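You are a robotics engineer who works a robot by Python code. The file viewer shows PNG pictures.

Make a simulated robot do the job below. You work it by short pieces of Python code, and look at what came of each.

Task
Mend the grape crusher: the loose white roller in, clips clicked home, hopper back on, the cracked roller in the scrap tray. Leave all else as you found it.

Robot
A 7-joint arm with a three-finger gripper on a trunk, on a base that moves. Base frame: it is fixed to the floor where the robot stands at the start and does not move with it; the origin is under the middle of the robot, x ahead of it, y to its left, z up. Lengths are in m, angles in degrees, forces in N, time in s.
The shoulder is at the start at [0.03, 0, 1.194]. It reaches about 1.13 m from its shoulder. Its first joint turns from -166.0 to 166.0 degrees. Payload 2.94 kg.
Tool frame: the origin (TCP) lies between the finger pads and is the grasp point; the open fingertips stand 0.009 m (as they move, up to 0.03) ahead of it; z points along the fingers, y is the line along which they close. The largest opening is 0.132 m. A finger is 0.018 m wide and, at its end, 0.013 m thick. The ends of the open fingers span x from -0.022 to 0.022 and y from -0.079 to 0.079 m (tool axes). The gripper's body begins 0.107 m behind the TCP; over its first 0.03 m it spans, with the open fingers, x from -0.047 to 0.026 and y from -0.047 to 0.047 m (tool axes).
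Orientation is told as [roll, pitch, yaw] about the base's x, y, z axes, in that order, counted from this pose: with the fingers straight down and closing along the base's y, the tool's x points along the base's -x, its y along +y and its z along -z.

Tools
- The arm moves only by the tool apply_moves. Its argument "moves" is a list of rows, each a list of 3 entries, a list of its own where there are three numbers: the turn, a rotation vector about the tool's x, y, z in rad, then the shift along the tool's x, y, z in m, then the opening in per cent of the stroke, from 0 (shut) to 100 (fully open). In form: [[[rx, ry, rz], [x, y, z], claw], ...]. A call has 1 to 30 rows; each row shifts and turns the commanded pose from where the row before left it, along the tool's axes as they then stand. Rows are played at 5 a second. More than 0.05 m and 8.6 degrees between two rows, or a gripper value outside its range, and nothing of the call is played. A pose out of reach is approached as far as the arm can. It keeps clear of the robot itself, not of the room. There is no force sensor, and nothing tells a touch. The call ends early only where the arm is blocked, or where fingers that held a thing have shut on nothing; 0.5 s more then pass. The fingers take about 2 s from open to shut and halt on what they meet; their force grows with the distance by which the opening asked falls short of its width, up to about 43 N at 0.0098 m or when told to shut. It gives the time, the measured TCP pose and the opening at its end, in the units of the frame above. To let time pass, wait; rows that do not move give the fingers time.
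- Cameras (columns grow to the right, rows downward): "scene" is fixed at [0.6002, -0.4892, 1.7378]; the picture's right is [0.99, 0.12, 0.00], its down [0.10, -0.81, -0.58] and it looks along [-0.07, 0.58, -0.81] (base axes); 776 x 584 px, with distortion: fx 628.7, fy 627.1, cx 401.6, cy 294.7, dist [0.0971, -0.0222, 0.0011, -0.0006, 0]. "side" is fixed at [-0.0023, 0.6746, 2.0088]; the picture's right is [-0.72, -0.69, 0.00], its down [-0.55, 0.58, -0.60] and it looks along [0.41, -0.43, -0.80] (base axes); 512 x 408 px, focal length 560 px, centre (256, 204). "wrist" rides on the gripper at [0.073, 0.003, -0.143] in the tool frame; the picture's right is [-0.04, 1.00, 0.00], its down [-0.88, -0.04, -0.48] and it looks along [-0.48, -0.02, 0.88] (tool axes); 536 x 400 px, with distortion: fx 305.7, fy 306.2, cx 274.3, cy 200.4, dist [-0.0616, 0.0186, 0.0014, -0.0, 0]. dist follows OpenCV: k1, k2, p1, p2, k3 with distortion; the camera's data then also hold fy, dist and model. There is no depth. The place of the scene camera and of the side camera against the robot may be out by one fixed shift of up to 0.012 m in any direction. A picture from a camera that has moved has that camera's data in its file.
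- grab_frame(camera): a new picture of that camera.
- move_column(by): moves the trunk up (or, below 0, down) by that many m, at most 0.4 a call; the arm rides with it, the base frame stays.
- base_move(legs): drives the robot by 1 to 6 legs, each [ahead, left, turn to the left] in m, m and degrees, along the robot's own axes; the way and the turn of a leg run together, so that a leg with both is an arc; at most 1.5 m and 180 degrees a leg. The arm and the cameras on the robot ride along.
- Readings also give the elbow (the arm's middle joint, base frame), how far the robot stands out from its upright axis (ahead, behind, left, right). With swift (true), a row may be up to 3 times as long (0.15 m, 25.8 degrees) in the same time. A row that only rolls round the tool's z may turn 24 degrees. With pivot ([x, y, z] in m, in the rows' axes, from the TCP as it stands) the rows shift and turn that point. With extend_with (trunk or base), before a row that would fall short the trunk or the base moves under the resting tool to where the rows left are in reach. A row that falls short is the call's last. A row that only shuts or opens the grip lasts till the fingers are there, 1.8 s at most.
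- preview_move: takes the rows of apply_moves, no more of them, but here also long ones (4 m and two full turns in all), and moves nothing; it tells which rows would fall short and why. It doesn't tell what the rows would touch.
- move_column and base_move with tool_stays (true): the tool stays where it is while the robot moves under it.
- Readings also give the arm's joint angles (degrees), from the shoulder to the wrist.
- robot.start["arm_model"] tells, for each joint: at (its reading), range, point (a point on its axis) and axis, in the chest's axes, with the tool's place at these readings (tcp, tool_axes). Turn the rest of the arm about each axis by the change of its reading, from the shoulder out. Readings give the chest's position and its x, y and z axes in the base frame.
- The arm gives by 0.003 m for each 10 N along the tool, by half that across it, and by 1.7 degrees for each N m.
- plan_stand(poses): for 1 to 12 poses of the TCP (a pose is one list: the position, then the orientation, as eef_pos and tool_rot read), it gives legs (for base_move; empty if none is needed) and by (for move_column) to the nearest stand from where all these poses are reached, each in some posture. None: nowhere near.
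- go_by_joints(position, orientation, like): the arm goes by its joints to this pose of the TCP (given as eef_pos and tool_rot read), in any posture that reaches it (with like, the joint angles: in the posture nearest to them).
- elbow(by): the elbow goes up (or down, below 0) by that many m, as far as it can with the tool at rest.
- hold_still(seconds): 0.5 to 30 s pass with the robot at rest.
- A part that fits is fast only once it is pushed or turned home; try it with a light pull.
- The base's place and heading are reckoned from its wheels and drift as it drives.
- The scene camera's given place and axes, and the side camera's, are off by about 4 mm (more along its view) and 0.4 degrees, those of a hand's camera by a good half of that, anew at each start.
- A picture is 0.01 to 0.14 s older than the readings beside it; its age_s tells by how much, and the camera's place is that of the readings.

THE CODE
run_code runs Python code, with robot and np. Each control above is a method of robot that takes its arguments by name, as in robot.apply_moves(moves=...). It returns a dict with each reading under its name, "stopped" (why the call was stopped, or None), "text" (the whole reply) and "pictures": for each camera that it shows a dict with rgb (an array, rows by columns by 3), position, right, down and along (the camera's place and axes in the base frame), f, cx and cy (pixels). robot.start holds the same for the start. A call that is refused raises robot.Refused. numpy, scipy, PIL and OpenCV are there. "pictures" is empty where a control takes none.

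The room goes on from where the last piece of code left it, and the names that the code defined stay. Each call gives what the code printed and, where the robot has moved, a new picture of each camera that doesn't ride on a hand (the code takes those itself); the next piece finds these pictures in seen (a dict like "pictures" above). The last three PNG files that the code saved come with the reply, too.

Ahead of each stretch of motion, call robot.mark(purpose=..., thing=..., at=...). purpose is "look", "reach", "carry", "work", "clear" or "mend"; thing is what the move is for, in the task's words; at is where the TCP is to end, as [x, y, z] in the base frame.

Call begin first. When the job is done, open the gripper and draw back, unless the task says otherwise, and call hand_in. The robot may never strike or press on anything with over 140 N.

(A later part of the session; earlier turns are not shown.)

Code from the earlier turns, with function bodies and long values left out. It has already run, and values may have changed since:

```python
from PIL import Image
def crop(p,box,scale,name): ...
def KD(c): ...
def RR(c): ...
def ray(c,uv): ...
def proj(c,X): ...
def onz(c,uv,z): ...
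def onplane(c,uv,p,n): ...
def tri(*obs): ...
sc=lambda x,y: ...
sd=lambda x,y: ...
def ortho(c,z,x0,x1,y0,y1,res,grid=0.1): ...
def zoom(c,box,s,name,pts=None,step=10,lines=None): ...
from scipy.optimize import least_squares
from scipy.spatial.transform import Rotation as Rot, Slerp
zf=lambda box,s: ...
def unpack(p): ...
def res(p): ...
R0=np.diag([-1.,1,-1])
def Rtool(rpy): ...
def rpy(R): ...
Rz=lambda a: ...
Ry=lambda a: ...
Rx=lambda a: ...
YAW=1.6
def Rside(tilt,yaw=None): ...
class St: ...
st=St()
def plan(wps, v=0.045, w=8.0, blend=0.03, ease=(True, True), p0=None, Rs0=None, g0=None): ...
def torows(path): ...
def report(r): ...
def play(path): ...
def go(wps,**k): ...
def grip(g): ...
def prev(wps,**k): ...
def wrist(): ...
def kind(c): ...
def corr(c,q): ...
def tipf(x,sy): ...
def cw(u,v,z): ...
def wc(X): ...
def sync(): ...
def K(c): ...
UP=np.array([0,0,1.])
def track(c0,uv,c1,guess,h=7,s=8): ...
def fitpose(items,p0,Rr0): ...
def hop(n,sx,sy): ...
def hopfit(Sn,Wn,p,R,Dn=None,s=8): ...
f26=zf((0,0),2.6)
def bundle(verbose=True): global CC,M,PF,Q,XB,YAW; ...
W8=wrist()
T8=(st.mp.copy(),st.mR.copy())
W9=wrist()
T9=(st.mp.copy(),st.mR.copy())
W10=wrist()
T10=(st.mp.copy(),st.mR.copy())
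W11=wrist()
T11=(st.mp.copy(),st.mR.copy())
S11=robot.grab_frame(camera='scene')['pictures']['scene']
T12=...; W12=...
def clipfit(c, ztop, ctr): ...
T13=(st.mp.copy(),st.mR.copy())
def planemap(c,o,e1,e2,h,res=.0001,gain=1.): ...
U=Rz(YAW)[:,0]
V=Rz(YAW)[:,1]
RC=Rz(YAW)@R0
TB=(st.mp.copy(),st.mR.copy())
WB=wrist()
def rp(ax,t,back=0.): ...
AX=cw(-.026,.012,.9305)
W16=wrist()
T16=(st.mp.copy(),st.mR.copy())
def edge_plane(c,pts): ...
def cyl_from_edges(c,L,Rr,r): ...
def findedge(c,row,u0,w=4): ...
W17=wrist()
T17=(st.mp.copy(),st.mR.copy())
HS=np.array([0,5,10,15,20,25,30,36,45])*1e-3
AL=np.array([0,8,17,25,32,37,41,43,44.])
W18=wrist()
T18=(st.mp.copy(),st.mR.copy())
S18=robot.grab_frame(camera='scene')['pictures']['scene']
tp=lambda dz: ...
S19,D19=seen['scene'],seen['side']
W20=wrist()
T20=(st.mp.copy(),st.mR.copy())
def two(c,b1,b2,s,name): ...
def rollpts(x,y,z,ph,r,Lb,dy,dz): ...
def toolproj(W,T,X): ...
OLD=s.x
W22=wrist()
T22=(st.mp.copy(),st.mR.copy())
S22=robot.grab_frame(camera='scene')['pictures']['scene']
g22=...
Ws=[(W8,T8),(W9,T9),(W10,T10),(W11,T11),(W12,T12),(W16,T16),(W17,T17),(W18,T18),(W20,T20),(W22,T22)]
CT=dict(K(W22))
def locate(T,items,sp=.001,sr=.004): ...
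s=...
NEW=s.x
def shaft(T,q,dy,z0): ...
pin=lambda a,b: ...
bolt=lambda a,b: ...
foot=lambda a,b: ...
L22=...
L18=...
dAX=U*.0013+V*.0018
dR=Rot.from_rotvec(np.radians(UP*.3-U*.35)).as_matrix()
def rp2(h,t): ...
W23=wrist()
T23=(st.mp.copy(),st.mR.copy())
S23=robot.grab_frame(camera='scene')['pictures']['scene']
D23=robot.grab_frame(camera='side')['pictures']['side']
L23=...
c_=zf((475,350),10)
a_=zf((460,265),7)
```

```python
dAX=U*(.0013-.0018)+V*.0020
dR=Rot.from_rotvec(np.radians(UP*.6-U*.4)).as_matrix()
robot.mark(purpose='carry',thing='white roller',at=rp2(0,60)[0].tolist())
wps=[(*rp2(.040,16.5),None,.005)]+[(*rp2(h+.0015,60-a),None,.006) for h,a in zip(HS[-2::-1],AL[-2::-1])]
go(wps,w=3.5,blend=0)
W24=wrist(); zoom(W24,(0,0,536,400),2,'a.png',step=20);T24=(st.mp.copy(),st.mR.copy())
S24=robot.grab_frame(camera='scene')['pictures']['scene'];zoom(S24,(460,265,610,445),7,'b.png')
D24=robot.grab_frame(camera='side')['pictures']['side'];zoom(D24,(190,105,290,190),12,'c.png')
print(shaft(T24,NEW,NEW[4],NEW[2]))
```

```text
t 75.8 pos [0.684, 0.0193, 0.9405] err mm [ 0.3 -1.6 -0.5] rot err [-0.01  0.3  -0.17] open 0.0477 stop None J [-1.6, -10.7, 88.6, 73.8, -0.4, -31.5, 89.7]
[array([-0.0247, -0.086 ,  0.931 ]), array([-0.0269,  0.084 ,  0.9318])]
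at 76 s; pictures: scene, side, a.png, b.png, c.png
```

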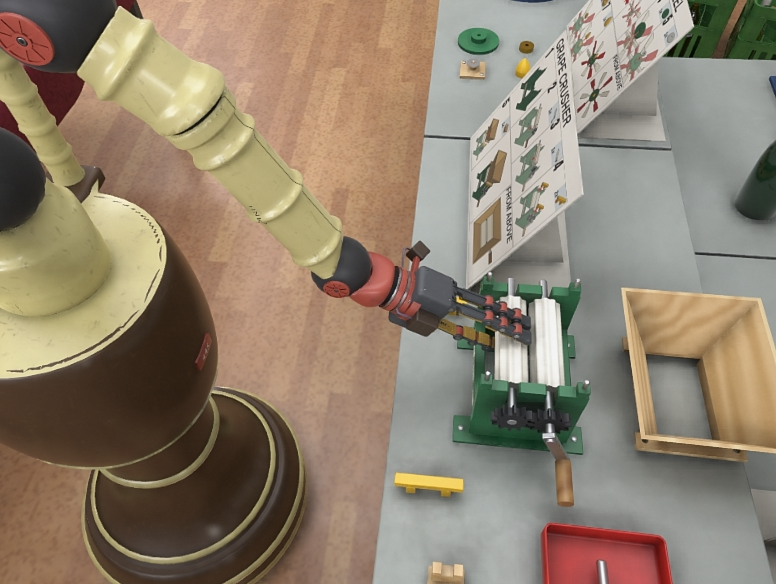

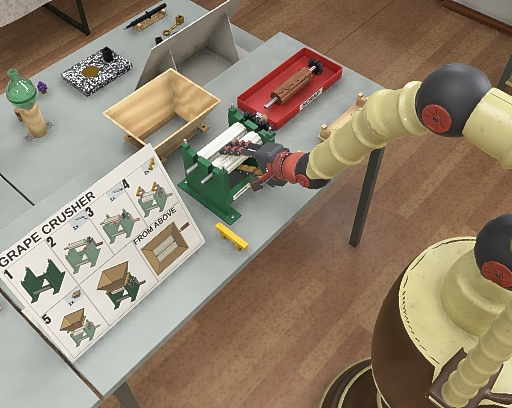

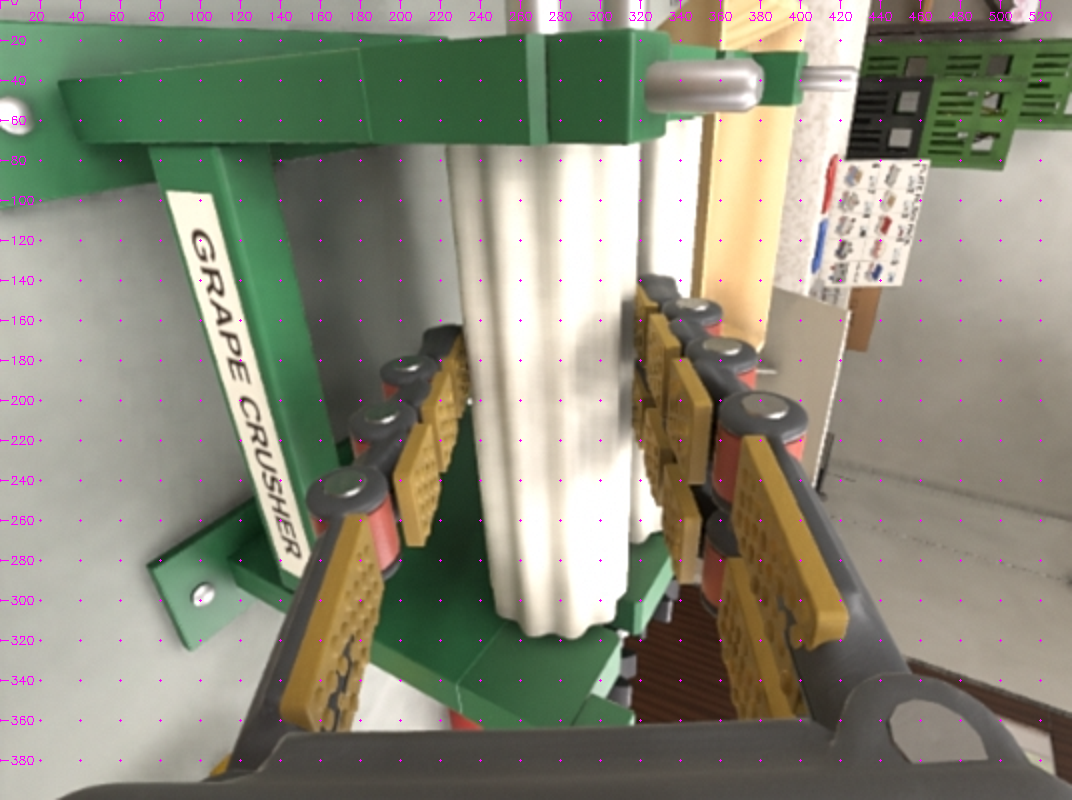

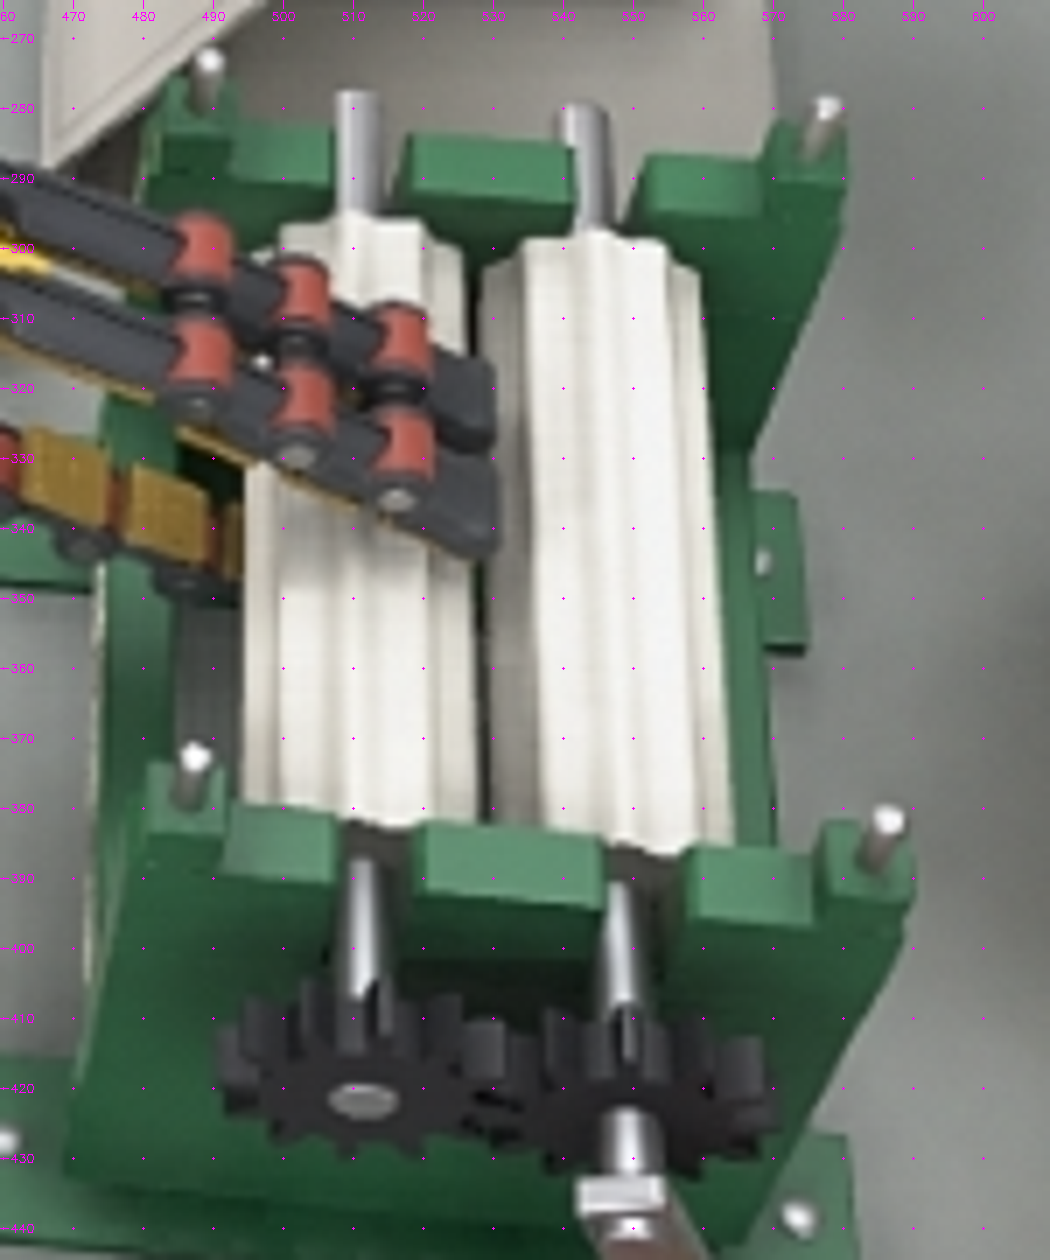

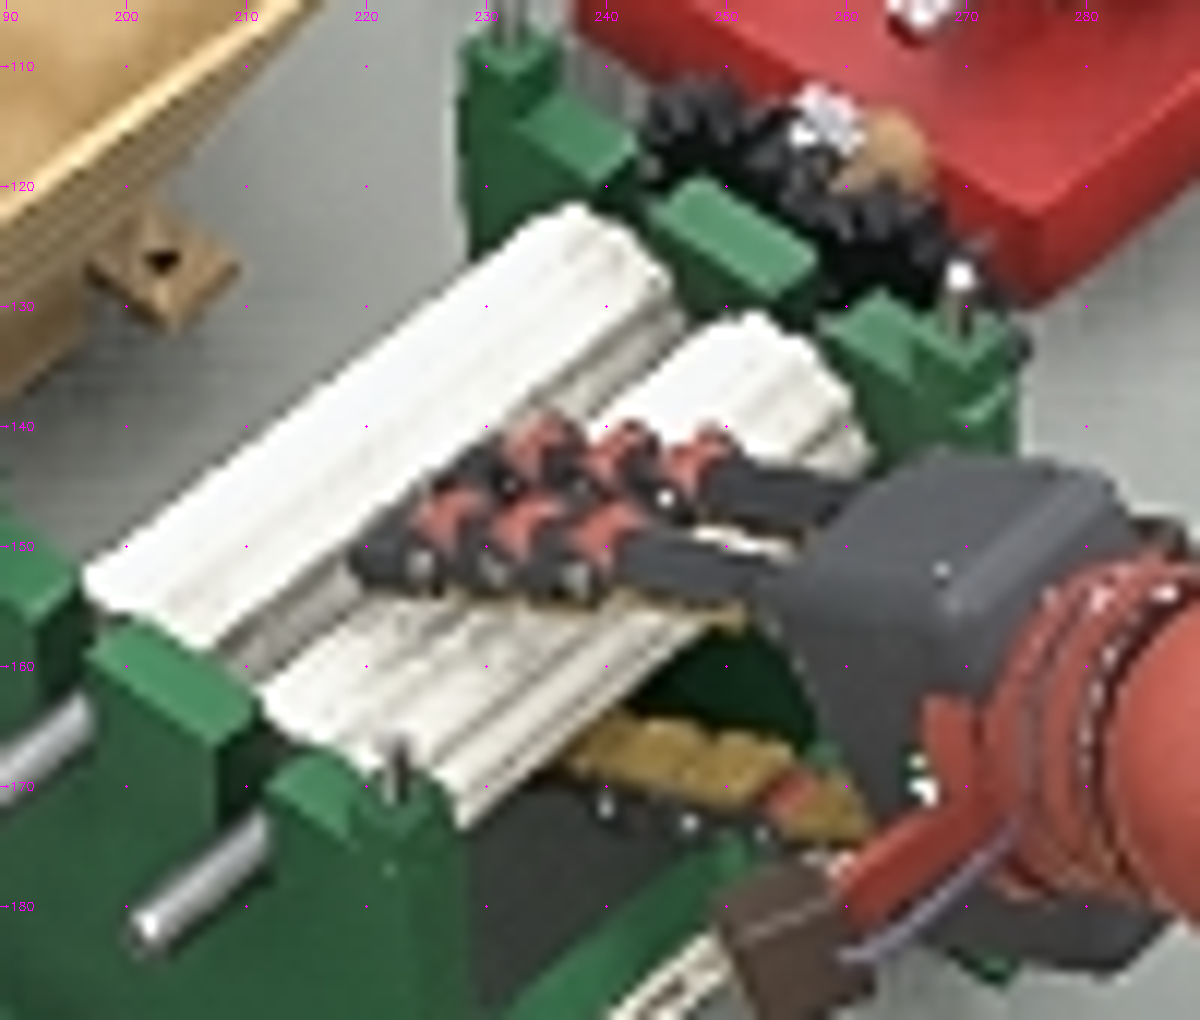

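```python
robot.mark(purpose='clear',thing='white roller',at=(st.p-st.R[:,2]*.07).tolist())
grip(50);sync()
gB=np.r_[TB[0][:2],.8535]
robot.mark(purpose='reach',thing='clip',at=gB.tolist())
wps=[(st.p-st.R[:,2]*.06,None,None,.03),(*rp(AX,45,.115),45),(np.array([.57,.05,.99]),Rz(YAW)@Ry(-16)@Rz(-55)@R0,36),(np.r_[gB[:2],.94],RC,30),(gB+UP*.03,None,30)]
prev(wps);go(wps)
W25=wrist(); zoom(W25,(0,0,536,400),2,'a.png',step=20);T25=(st.mp.copy(),st.mR.copy())
S25=robot.grab_frame(camera='scene')['pictures']['scene'];zoom(S25,(460,265,610,515),5,'b.png')
pB,an=clipfit(W25,.8355,st.mp);print(pB,gB,clipfit(WB,.8355,TB[0]))
```

```text
t 76.9 pos [0.6844, 0.0187, 0.9386] err mm [ 0.7 -2.2 -2.4] rot err [-0.11  0.39 -0.17] open 0.0662 stop None J [-1.5, -10.6, 88.6, 73.6, -0.5, -31.5, 89.9]
21 rows
would fall short: row 10, 11, 12, 13, 14, 15, 16, 17, 18 (row 10: the arm can't take that pose from this posture; short by 0.009 m and 7.0 degrees; another posture of the arm reaches the last pose; with extend_with the robot looks for a place from which the rows are in reach)
t 79.8 pos [0.5833, 0.0391, 1.0017] err mm [   0.8 -105.4  118.2] rot err [ 18.01 -22.13 -65.95] open 0.0487 stop None J [-3.4, 25.0, -5.8, 134.4, -49.7, -1.3, 118.9]
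Traceback (most recent call last):
  File "code45", line 10, in <module>
    pB,an=clipfit(W25,.8355,st.mp);print(pB,gB,clipfit(WB,.8355,TB[0]))
          ~~~~~~~^^^^^^^^^^^^^^^^^
  File "code26", line 11, in clipfit
    mid=m[:,np.abs(vs)<.003].mean(1)>.5;u0,u1=us[mid][[0,-1]]
                                              ~~~~~~~^^^^^^^^
IndexError: index 0 is out of bounds for axis 0 with size 0
at 80 s; pictures: scene, side, a.png, b.png
```

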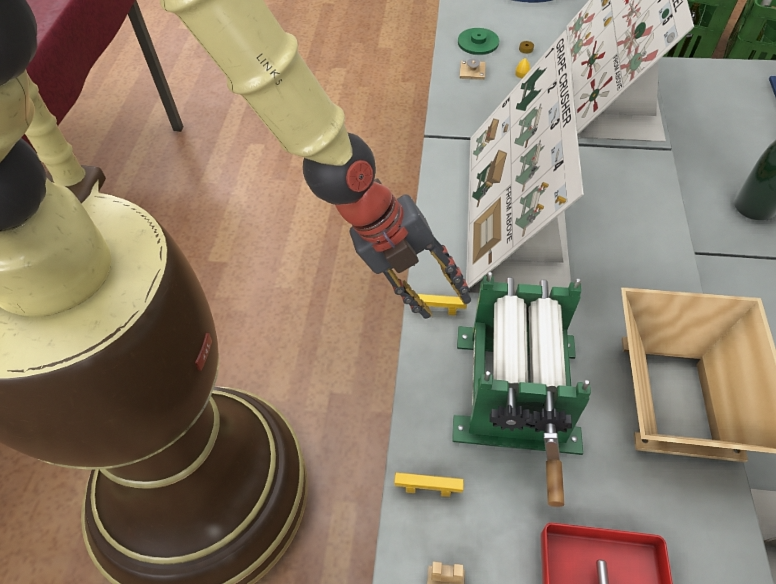

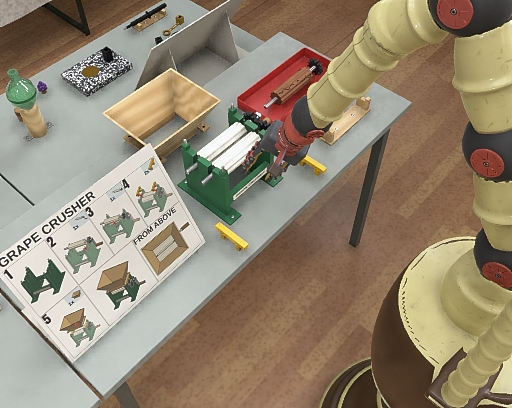

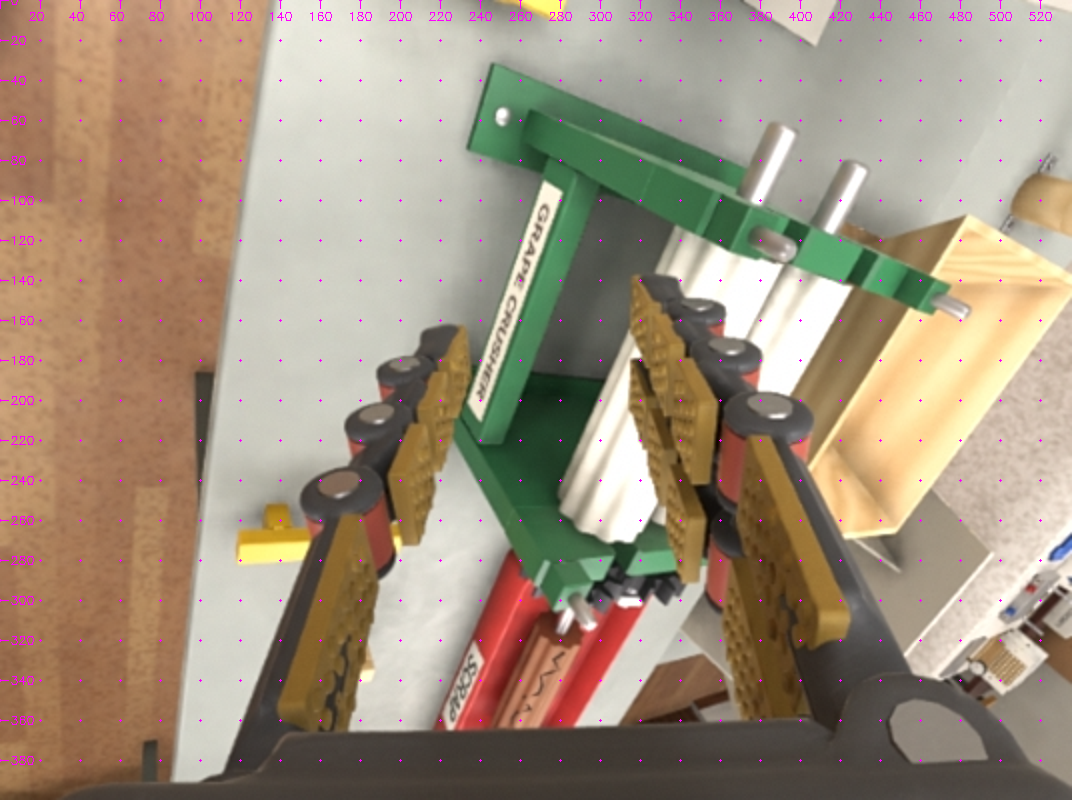

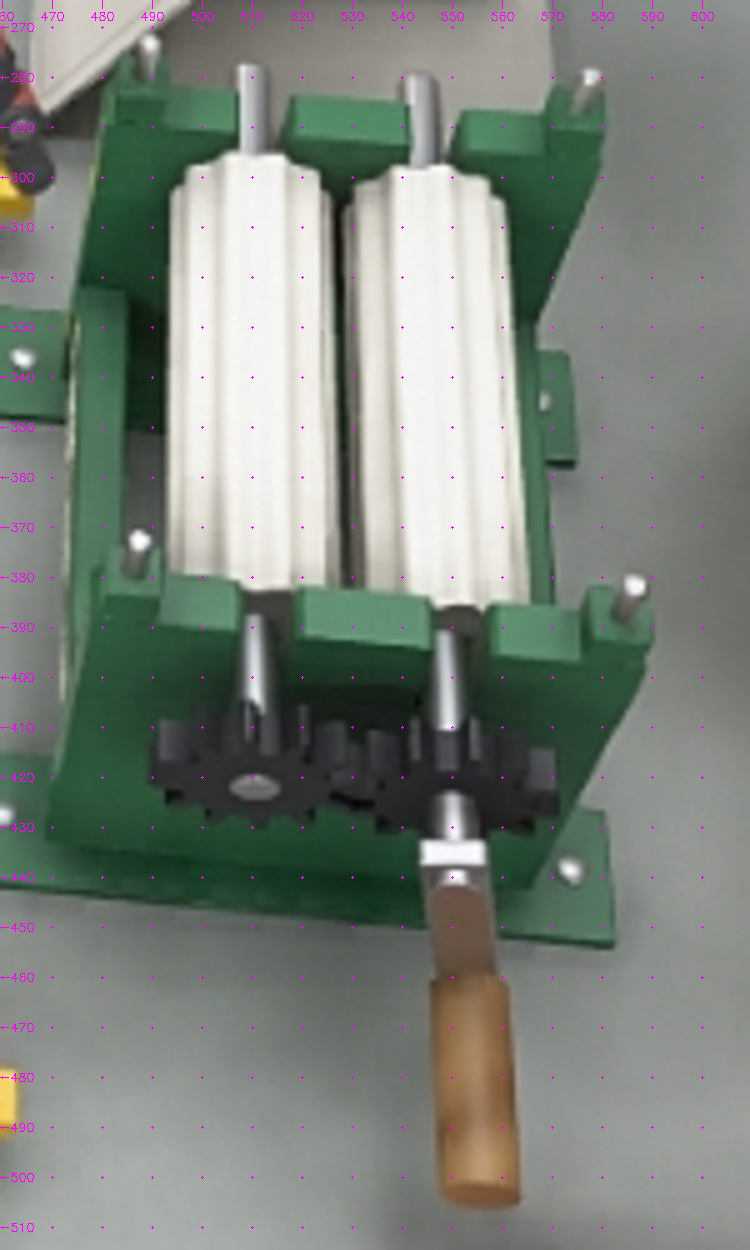

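```python
print(st.last['text'])
sync();st.g=37.
def prev(wps,**k):
    rows=torows(plan(wps,**k));t=robot.preview_move(moves=rows[:30])['text'];print(len(rows),'rows',t);return 'every row is in reach' in t
def go(wps,**k):
    assert prev(wps,**k); return play(plan(wps,**k))
wps=[(np.array([.582,.125,.985]),Rz(YAW-15)@R0,32),(np.r_[gB[:2],.93],RC,30),(gB+UP*.035,None,30)]
prev(wps)
```

```text
time: 79.8
eef_pos: [0.5833, 0.0391, 1.0017]
tool_rot: [25.7, -8.4, -67.6]
opening: 0.0487
joint angles: [-3.4, 25.0, -5.8, 134.4, -49.7, -1.3, 118.9]
elbow: [0.2359, 0.0107, 1.5941]
out of reach, approached as far as the arm can: row 10 (row 10: the arm can't take that pose from this posture; short by 0.009 m and 7.0 degrees)
joints allow a turn about the tool's z of: [50.0, -360.0]
trunk travel left (down, up): [-0.259, 0.281]
robot x, y, heading: [0.0015, -0.0007, 0.3]
stands out: [0.635, 0.27, 0.274, 0.27]
chest position: [0.0046, 0.0013, 1.1941]
chest axes: [[1.0, 0.0, -0.0044], [0.0, 1.0, -0.0011], [0.0044, 0.0011, 1.0]]
13 rows would fall short: row 2, 3, 4, 5, 6, 7, 8, 9 (row 2: joint 7 at its end (1 is at the shoulder); short by 0.004 m and 3.0 degrees; another posture of the arm reaches the last pose; with extend_with the robot looks for a place from which the rows are in reach)
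at 80 s; pictures: scene, side
```

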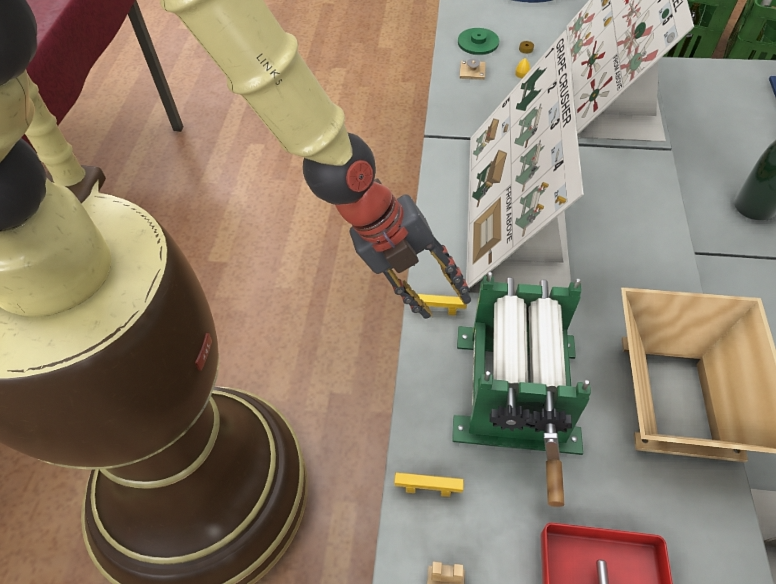

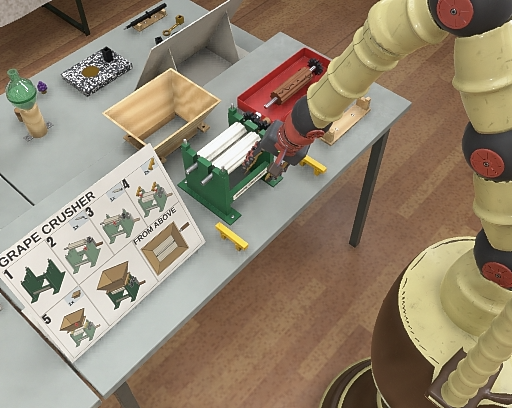

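```python
AM=robot.start['arm_model']
def fk(q):
    R=np.eye(3);t=np.zeros(3)
    for a,p,q0,qi in zip(AM['axis'],AM['point'],AM['at'],q):
        a=np.array(a)/np.linalg.norm(a);E=Rot.from_rotvec(a*np.radians(qi-q0)).as_matrix();p=np.array(p)
        t=t+R@(p-E@p);R=R@E
    Cp=np.array(st.last['chest position']);Ca=np.array(st.last['chest axes']).T
    return Cp+Ca@(R@np.array(AM['tcp'])+t),Ca@R@np.array(AM['tool_axes']).T
q0=np.array(st.last['joint angles']);print(fk(q0)[0],rpy(fk(q0)[1]))
tgt=np.r_[gB[:2],.95]
def ik(p,R,like):
    like=np.array(like,float)
    f=lambda q:np.r_[(fk(q)[0]-p)*1e3,Rot.from_matrix(fk(q)[1]@R.T).as_rotvec()*300,(q-like)*.01]
    return least_squares(f,like).x
for like in([-14.6,25,25,95,0,35,13],[-14.6,35,5,110,0,35,13]):
    q1=ik(tgt,RC,like);print(q1)
    for s_ in np.linspace(0,1,6):
        p,R=fk(q0+(q1-q0)*s_);print(p,rpy(R),max((p+R@np.array([a,b,.03]))[0] for a in(-.022,.022) for b in(-.04,.04)))
```

```text
[0.5805 0.0396 1.0047] [ 25.8492  -8.6003 -67.5206]
[-14.416   23.7862  23.7429  94.6883   0.1698  37.6568  12.706 ]
[0.5805 0.0396 1.0047] [ 25.8492  -8.6003 -67.5206] 0.6346894002776705
[0.5975 0.0384 0.9955] [ 18.3627 -15.616  -55.8972] 0.6509912353202151
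[0.6046 0.0478 0.9841] [  9.1858 -17.4753 -42.1727] 0.6550868934176937
[0.6035 0.0687 0.9715] [  1.5117 -14.1927 -27.7088] 0.6476202401031047
[0.5956 0.1012 0.9595] [ -1.9584  -7.4445 -13.3312] 0.6297675917165867
[0.5825 0.1445 0.95  ] [-0.     -0.      1.5709] 0.6055887125959855
[-14.416   34.467    3.064  107.0273   0.1792  35.3159  12.694 ]
[0.5805 0.0396 1.0047] [ 25.8492  -8.6003 -67.5206] 0.6346894002776705
[0.5951 0.0396 0.9942] [ 18.3945 -15.3328 -55.7634] 0.6485590243756887
[0.6011 0.0494 0.9822] [  9.3569 -17.0882 -41.9877] 0.6514052268102922
[0.5999 0.0702 0.9698] [  1.7876 -13.8801 -27.5191] 0.6438955102206912
[0.5932 0.102  0.9585] [ -1.7283  -7.3044 -13.1773] 0.6272490262220204
[0.5825 0.1445 0.95  ] [-0.     -0.      1.5709] 0.6055886798897073
at 80 s; pictures: none, as the robot has not moved
```

```python
cands={
'a':[(np.array([.583,.035,1.0]),Rtool([18.4,-13,-56]),35),(np.array([.58,.045,.99]),Rtool([7,-12,-42]),33),(np.array([.578,.12,.965]),Rtool([0,-3,-10]),31),(np.r_[gB[:2],.93],RC,30),(gB+UP*.035,None,30)],
'b':[(np.array([.575,.02,1.0]),Rtool([12,-9,-56]),35),(np.array([.575,.06,.99]),Rtool([2,-4,-35]),33),(np.r_[gB[:2],.94],RC,30),(gB+UP*.035,None,30)],
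'c':[(np.array([.58,.04,1.0]),Rtool([12,-16,-56]),35),(np.array([.578,.09,.98]),Rtool([0,-6,-25]),33),(np.r_[gB[:2],.94],RC,30),(gB+UP*.035,None,30)]}
ok={k:prev(w) for k,w in cands.items()}
for k,w in cands.items(): print(k,max((p+R@np.array([a,b,.03]))[0] for p,R,g in plan(w) for a in(-.022,.022) for b in(-.04,.04)))
```

```text
13 rows would fall short: row 2, 3, 4, 5, 6, 7, 8, 9, 10 (row 2: the arm can't take that pose from this posture; short by 0.001 m and 5.0 degrees; another posture of the arm reaches the last pose; with extend_with the robot looks for a place from which the rows are in reach)
14 rows would fall short: row 2, 3, 4, 5, 6, 7, 8, 9, 10, 11 (row 2: the arm can't take that pose from this posture; short by 0.005 m and 4.0 degrees; another posture of the arm reaches the last pose; with extend_with the robot looks for a place from which the rows are in reach)
14 rows would fall short: row 2 (row 2: the arm can't take that pose from this posture; short by 0.001 m and 4.0 degrees; another posture of the arm reaches the last pose; with extend_with the robot looks for a place from which the rows are in reach)
a 0.6374844298901149
b 0.6374844298901149
c 0.6374844298901149
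at 80 s; pictures: scene, side
```

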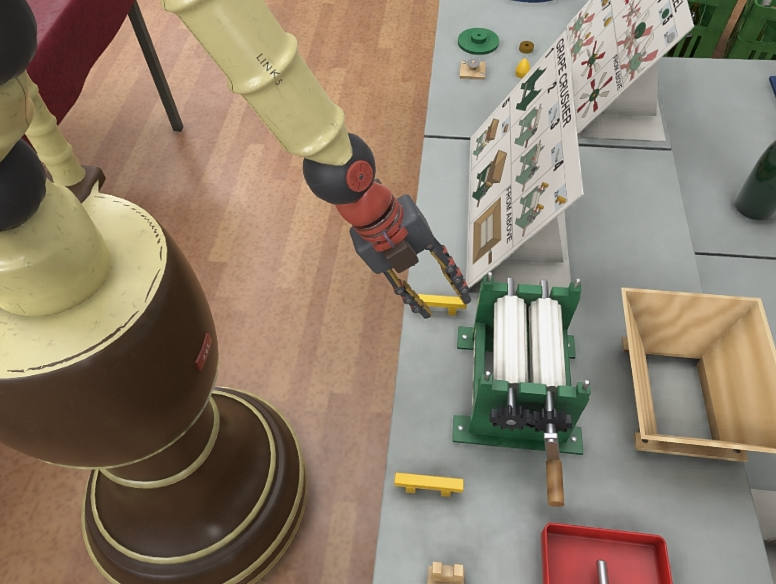

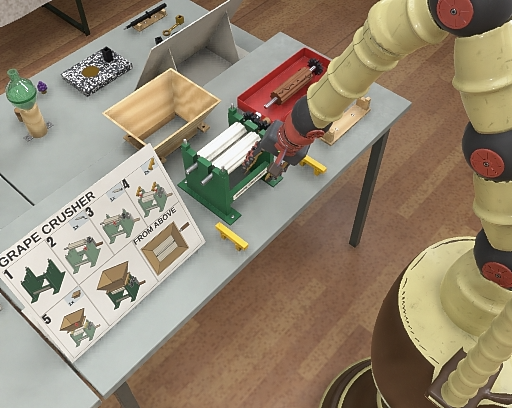

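```python
off=st.mp-fk(q0)[0]
def qw(q,g): p,R=fk(q);print(p+off,rpy(R));return (p+off,R,g)
cands={
'd':[qw([-5,24,-5.8,132.5,-48,10,108],35),qw([-10,25,-3,126,-28,22,70],33),(np.r_[gB[:2],.94],RC,30),(gB+UP*.035,None,30)],
'e':[qw([-4,24,-5.8,133.5,-49.7,8,114],35),qw([-9,25,-3,126,-30,22,75],33),(np.r_[gB[:2],.94],RC,30),(gB+UP*.035,None,30)]}
ok={k:prev(w) for k,w in cands.items()}
for k,w in cands.items(): print(k,[round(max((p+R@np.array([a,b,.03]))[0] for a in(-.022,.022) for b in(-.04,.04)),3) for p,R,g in plan(w)])
```

```text
[0.5753 0.0145 1.0098] [ 16.5636 -17.1021 -59.3997]
[0.5613 0.047  0.9997] [  1.2637 -15.8689 -35.016 ]
[0.5717 0.0109 1.006 ] [ 18.7171 -14.9467 -64.2747]
[0.5639 0.035  1.0007] [  1.957  -16.4979 -39.311 ]
14 rows every row is in reach
14 rows every row is in reach
d [np.float64(0.637), np.float64(0.637), np.float64(0.634), np.float64(0.629), np.float64(0.624), np.float64(0.618), np.float64(0.612), np.float64(0.609), np.float64(0.609), np.float64(0.608), np.float64(0.607), np.float64(0.604), np.float64(0.606), np.float64(0.606), np.float64(0.606)]
e [np.float64(0.637), np.float64(0.636), np.float64(0.63), np.float64(0.624), np.float64(0.621), np.float64(0.617), np.float64(0.613), np.float64(0.613), np.float64(0.612), np.float64(0.61), np.float64(0.608), np.float64(0.605), np.float64(0.606), np.float64(0.606), np.float64(0.606)]
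at 80 s; pictures: scene, side
```

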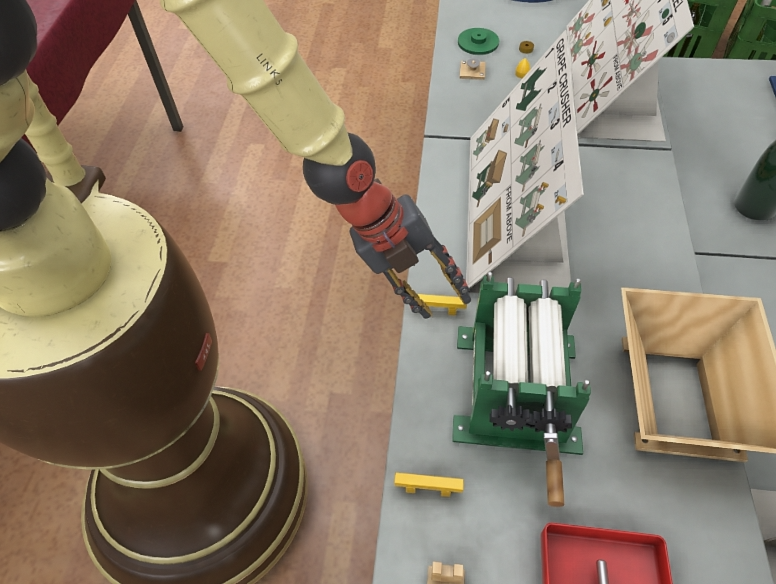

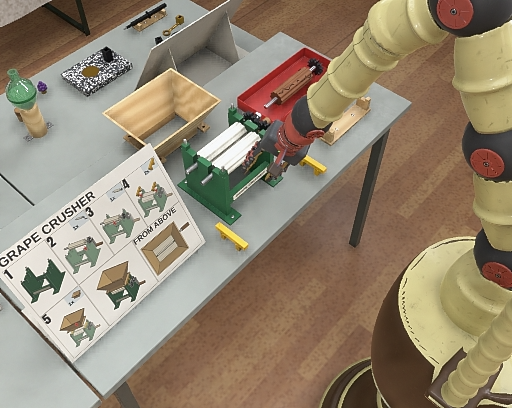

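```python
robot.mark(purpose='reach',thing='clip',at=gB.tolist())
go(cands['d'][:2]+[(np.array([.578,.14,.925]),RC,30)])
W25=wrist(); zoom(W25,(0,0,536,400),2,'a.png',step=20);T25=(st.mp.copy(),st.mR.copy())
pB,an=clipfit(W25,.8355,gB);print(pB,gB,clipfit(WB,.8355,TB[0]))
```

```text
13 rows every row is in reach
t 82.8 pos [0.5779, 0.1393, 0.9258] err mm [-0.1 -0.7  0.8] rot err [-0.19 -0.41 -0.07] open 0.0396 stop None J [-14.3, 41.3, -8.1, 115.2, -0.4, 30.9, 13.0]
clip len 0.1018 widths [0.0164 0.0166] off mm 0.3 0.8 ang -0.06
clip len 0.1014 widths [0.016  0.0164] off mm 0.3 0.4 ang -0.00
[0.5828 0.1453 0.8355] [0.5825 0.1445 0.8535] (array([0.5828, 0.1449, 0.8355]), np.float64(-5.437217384887066e-16))
at 83 s; pictures: scene, side, a.png
```

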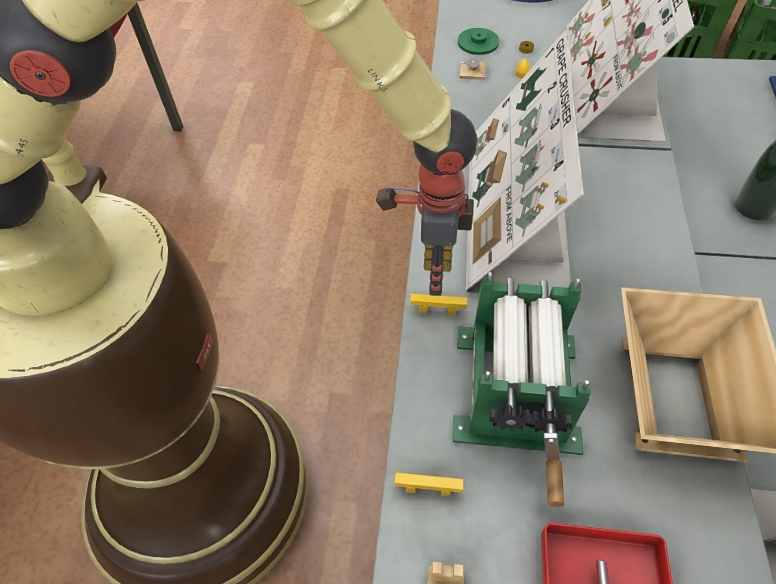

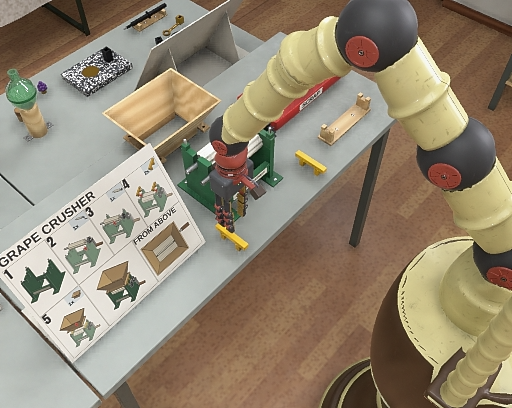

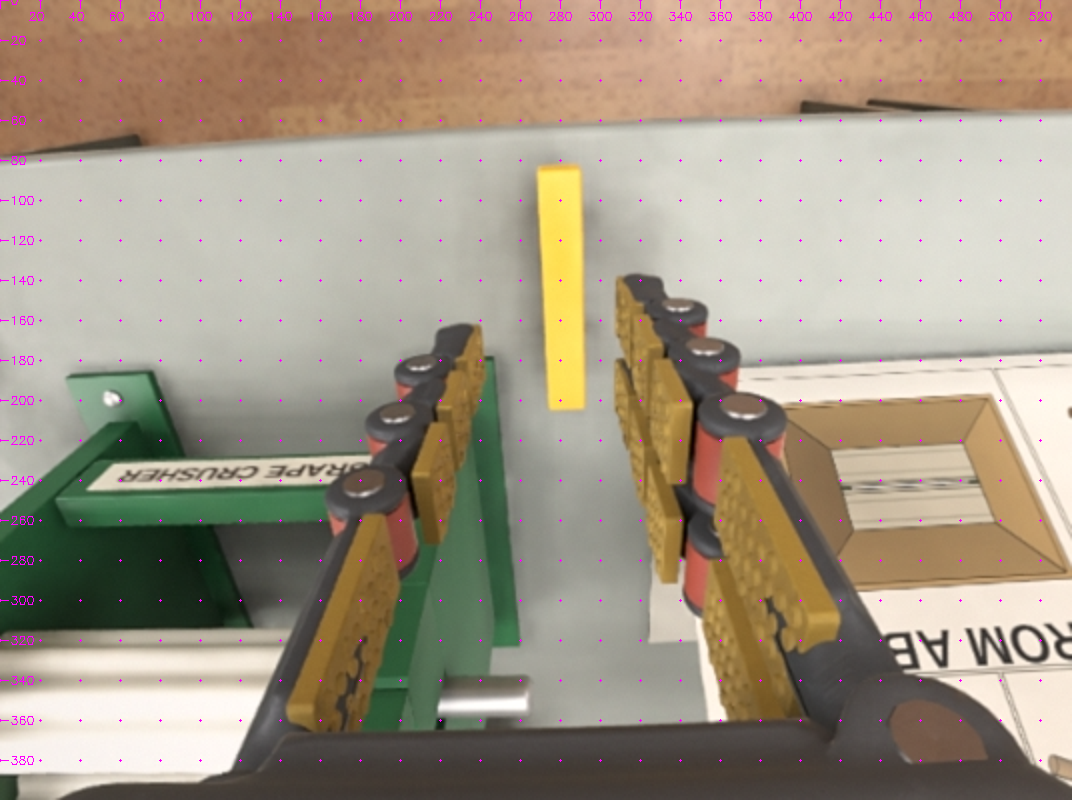

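```python
sync();gB=np.array([.5825,.1449,.8545])
robot.mark(purpose='reach',thing='clip',at=gB.tolist())
go([(gB+UP*.025,RC,27,.03),(gB,RC,22,.015)]);grip(0)
W26=wrist();T26=(st.mp.copy(),st.mR.copy())
assert .013<st.last['opening']<.018
def inhand(W,ref=None):
    ref=W9 if ref is None else ref
    out=[track(ref,q,W,q,h=4,s=6) for q in[(255,92),(285,91),(265,251),(289,251)]]
    d=np.array([o[0] for o in out])-[(255,92),(285,91),(265,251),(289,251)];print('px shift',d.tolist(),[round(o[1],2) for o in out]);return d
inhand(W26);clipfit(W26,.837,st.mp)
sync()
homeB=np.r_[cw(0,.0853,0)[:2],st.mp[2]+(.9914-.8536)]
robot.mark(purpose='carry',thing='clip',at=homeB.tolist())
go([(st.p+UP*.02,RC,None,.02),(np.array([.59,.14,1.0]),None,None),(np.array([.63,.13,1.072]),None,None),(homeB+UP*.075,None,None,.035),(homeB+UP*.031,None,None,.015)])
W27=wrist(); zoom(W27,(0,0,536,400),2.6,'a.png',step=20);T27=(st.mp.copy(),st.mR.copy());inhand(W27)
S27=robot.grab_frame(camera='scene')['pictures']['scene'];zoom(S27,(475,245,595,325),10,'b.png')
D27=robot.grab_frame(camera='side')['pictures']['side'];zoom(D27,(175,130,235,190),16,'c.png')
```

```text
5 rows every row is in reach
t 84.2 pos [0.5815, 0.1451, 0.854] err mm [-1.   0.2 -0.5] rot err [0.1  0.1  0.03] open 0.0309 stop None J [-14.6, 48.0, -5.1, 111.4, 0.4, 25.5, 12.6]
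t 85.6 pos [0.5823, 0.1462, 0.8542] err mm [-0.2  1.3 -0.3] rot err [0.1  0.1  0.03] open 0.0159 stop None J [-14.6, 47.9, -5.1, 111.5, 0.3, 25.5, 12.7]
px shift [[0.5, 4.0], [-1.5, 5.5], [0.0, 1.5], [-1.0, 1.5]] [0.78, 0.53, 0.63, 0.5]
clip len 0.1012 widths [0.016  0.0162] off mm 1.4 -0.4 ang -0.06
13 rows every row is in reach
t 88.7 pos [0.7245, 0.0925, 1.0213] err mm [ 0.7 -1.  -1.7] rot err [-0.    0.1   0.03] open 0.0159 stop None J [-7.5, 47.5, -10.8, 88.5, 0.1, 54.6, 5.9]
px shift [[4.75, -1.0], [0.0, 3.5], [0.5, 1.75], [-0.75, 1.5]] [0.7, 0.86, 0.76, 0.95]
at 89 s; pictures: scene, side, a.png, b.png, c.png
```

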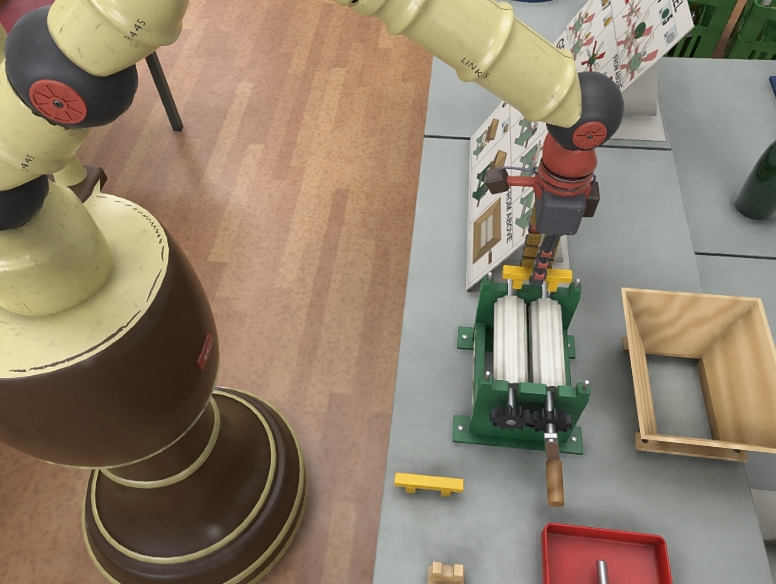

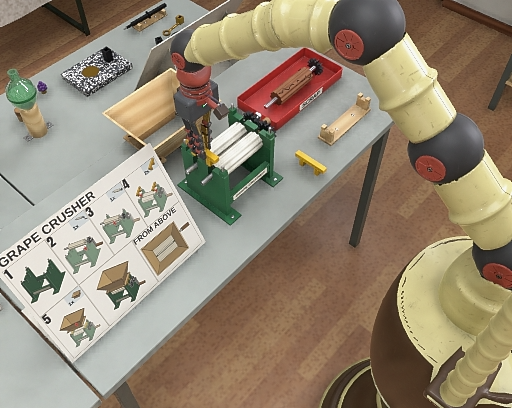

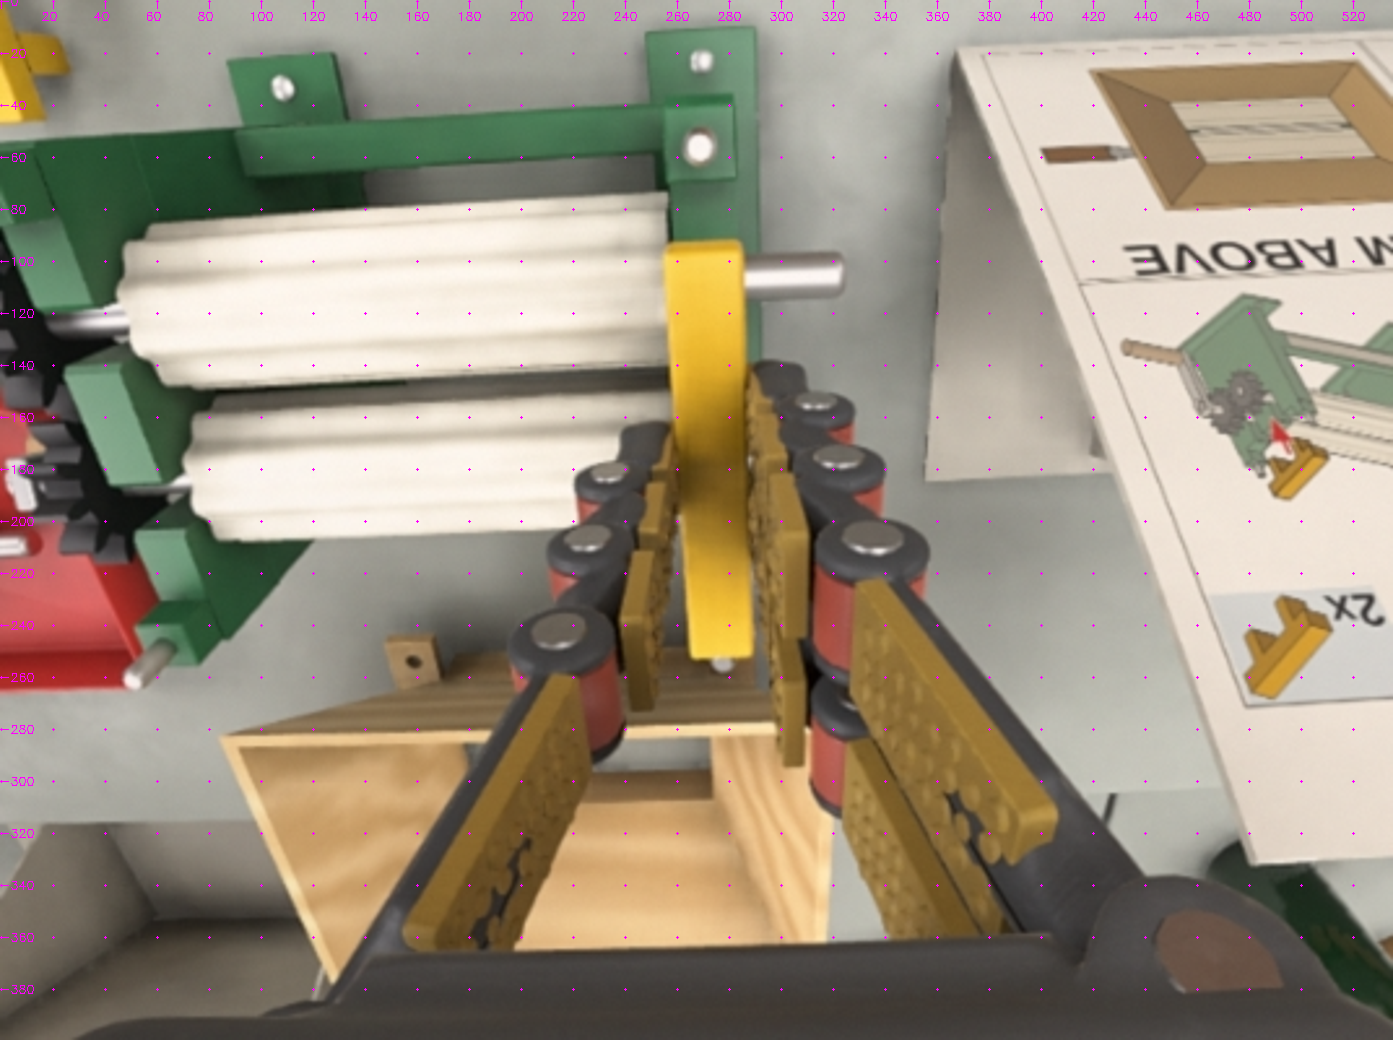

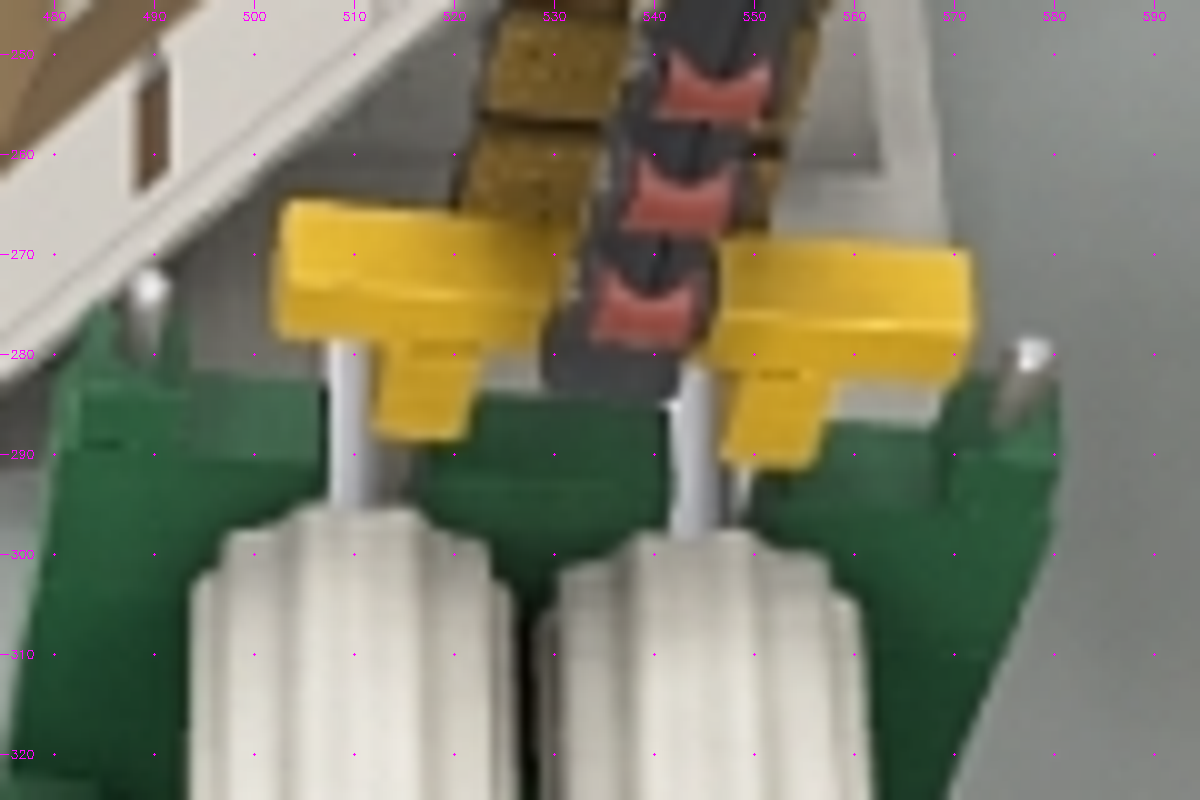

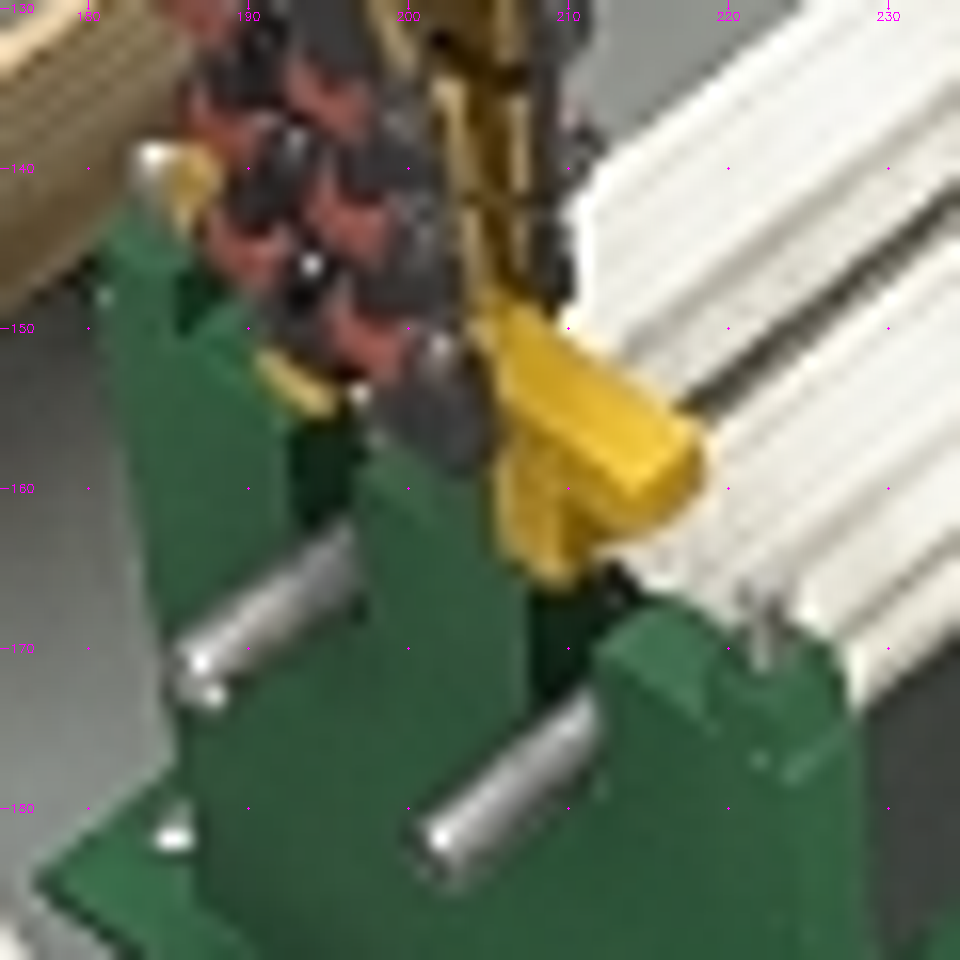

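```python
c_=zf((475,245),10);dzc=st.mp[2]-homeB[2];print(dzc)
print('top',[wc(onz(K(S27),c_(*q),.9728+dzc)) for q in[(285,200),(970,250),(283,280),(972,330)]])
print('legs',[wc(onz(K(S27),c_(*q),.9365+dzc)) for q in[(374,436),(466,441),(720,463),(815,470)]])
L27=locate(T27,[(pin(-1,1),f26(699,146)),(pin(1,1),f26(722,663)),(bolt(-1,1),f26(701,61)),(bolt(-1,-1),f26(283,88)),(pin(1,-1),f26(136,679)),(foot(-1,1),f26(756,27)),(foot(-1,-1),f26(228,61))])
L12=locate(T12,[(pin(-1,1),f26(697,149)),(pin(1,1),f26(723,666)),(bolt(-1,1),f26(701,59)),(bolt(-1,-1),f26(280,87)),(pin(1,-1),f26(135,684)),(foot(-1,1),f26(756,24)),(foot(-1,-1),f26(225,60))])
def clipT(pts):
    f=lambda p:(proj(CT,np.array([[p[0]+a*.05,p[1]+b*.008+a*p[3],p[2]] for a,b in[(1,-1),(1,1),(-1,-1),(-1,1)]]))-np.array(pts)).ravel()
    s=least_squares(f,[0,0,.018,0],x_scale=.01);return s.x
q=clipT([f26(664,254),f26(744,251),f26(690,658),f26(753,657)]);print(q,wc(L27[0]+L27[1]@q[:3]))
q=clipT([f26(668,219),f26(738,215),f26(693,590),f26(748,588)]);print(q,wc(L12[0]+L12[1]@q[:3]))
print(wc(st.mp),wc(T13[0]))
```

```text
0.029300000000000215
top [array([-0.0464,  0.0938,  1.0021]), array([0.0537, 0.0938, 1.0021]), array([-0.0467,  0.0786,  1.0021]), array([0.0531, 0.0788, 1.0021])]
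legs [array([-0.0283,  0.0783,  0.9658]), array([-0.0144,  0.0787,  0.9658]), array([0.0236, 0.0782, 0.9658]), array([0.0377, 0.0782, 0.9658])]
locate d [-0.2  0.6  0.7] [ 0.06  0.07 -0.01] res 0.9
locate d [-0.4 -1.3 -0.2] [-0.01  0.01  0.03] res 1.3
[-0.0034  0.0002  0.0199  0.0002] [0.0038 0.0851 1.0021]
[-0.0001  0.0001  0.0468  0.    ] [0.0001 0.0852 0.9738]
[0.0007 0.0843 1.0213] [-0.0007  0.0863  0.9914]
at 89 s; pictures: none, as the robot has not moved
```

```python
sync();pB0=st.p-U*.0038;hB=np.r_[pB0[:2],homeB[2]+.0005]
robot.mark(purpose='work',thing='clip',at=hB.tolist())
go([(pB0-UP*.0015,RC,None,.004),(hB,None,None,.006)],blend=0)
W28=wrist(); zoom(W28,(0,0,536,400),2,'a.png',step=20);T28=(st.mp.copy(),st.mR.copy());inhand(W28,W27)
S28=robot.grab_frame(camera='scene')['pictures']['scene']
def pair(c1,c2,b,s,name):
    zoom(c1,b,s,'t1.png');zoom(c2,b,s,'t2.png');a=np.array(Image.open('t1.png'));b=np.array(Image.open('t2.png'))
    import os;os.remove('t1.png');os.remove('t2.png');Image.fromarray(np.vstack([a,b])).save(name)
pair(S28,S11,(475,260,595,310),10,'b.png')
```

```text
6 rows every row is in reach
t 90.3 pos [0.7206, 0.0924, 0.9922] err mm [-0.1  0.  -0.3] rot err [0.1  0.1  0.03] open 0.0159 stop None J [-7.6, 48.5, -9.4, 89.3, 0.2, 51.5, 5.9]
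px shift [[-1.75, 1.75], [0.75, 3.5], [0.0, -0.25], [0.0, -0.5]] [0.89, 0.89, 0.98, 0.93]
at 90 s; pictures: scene, side, a.png, b.png
```

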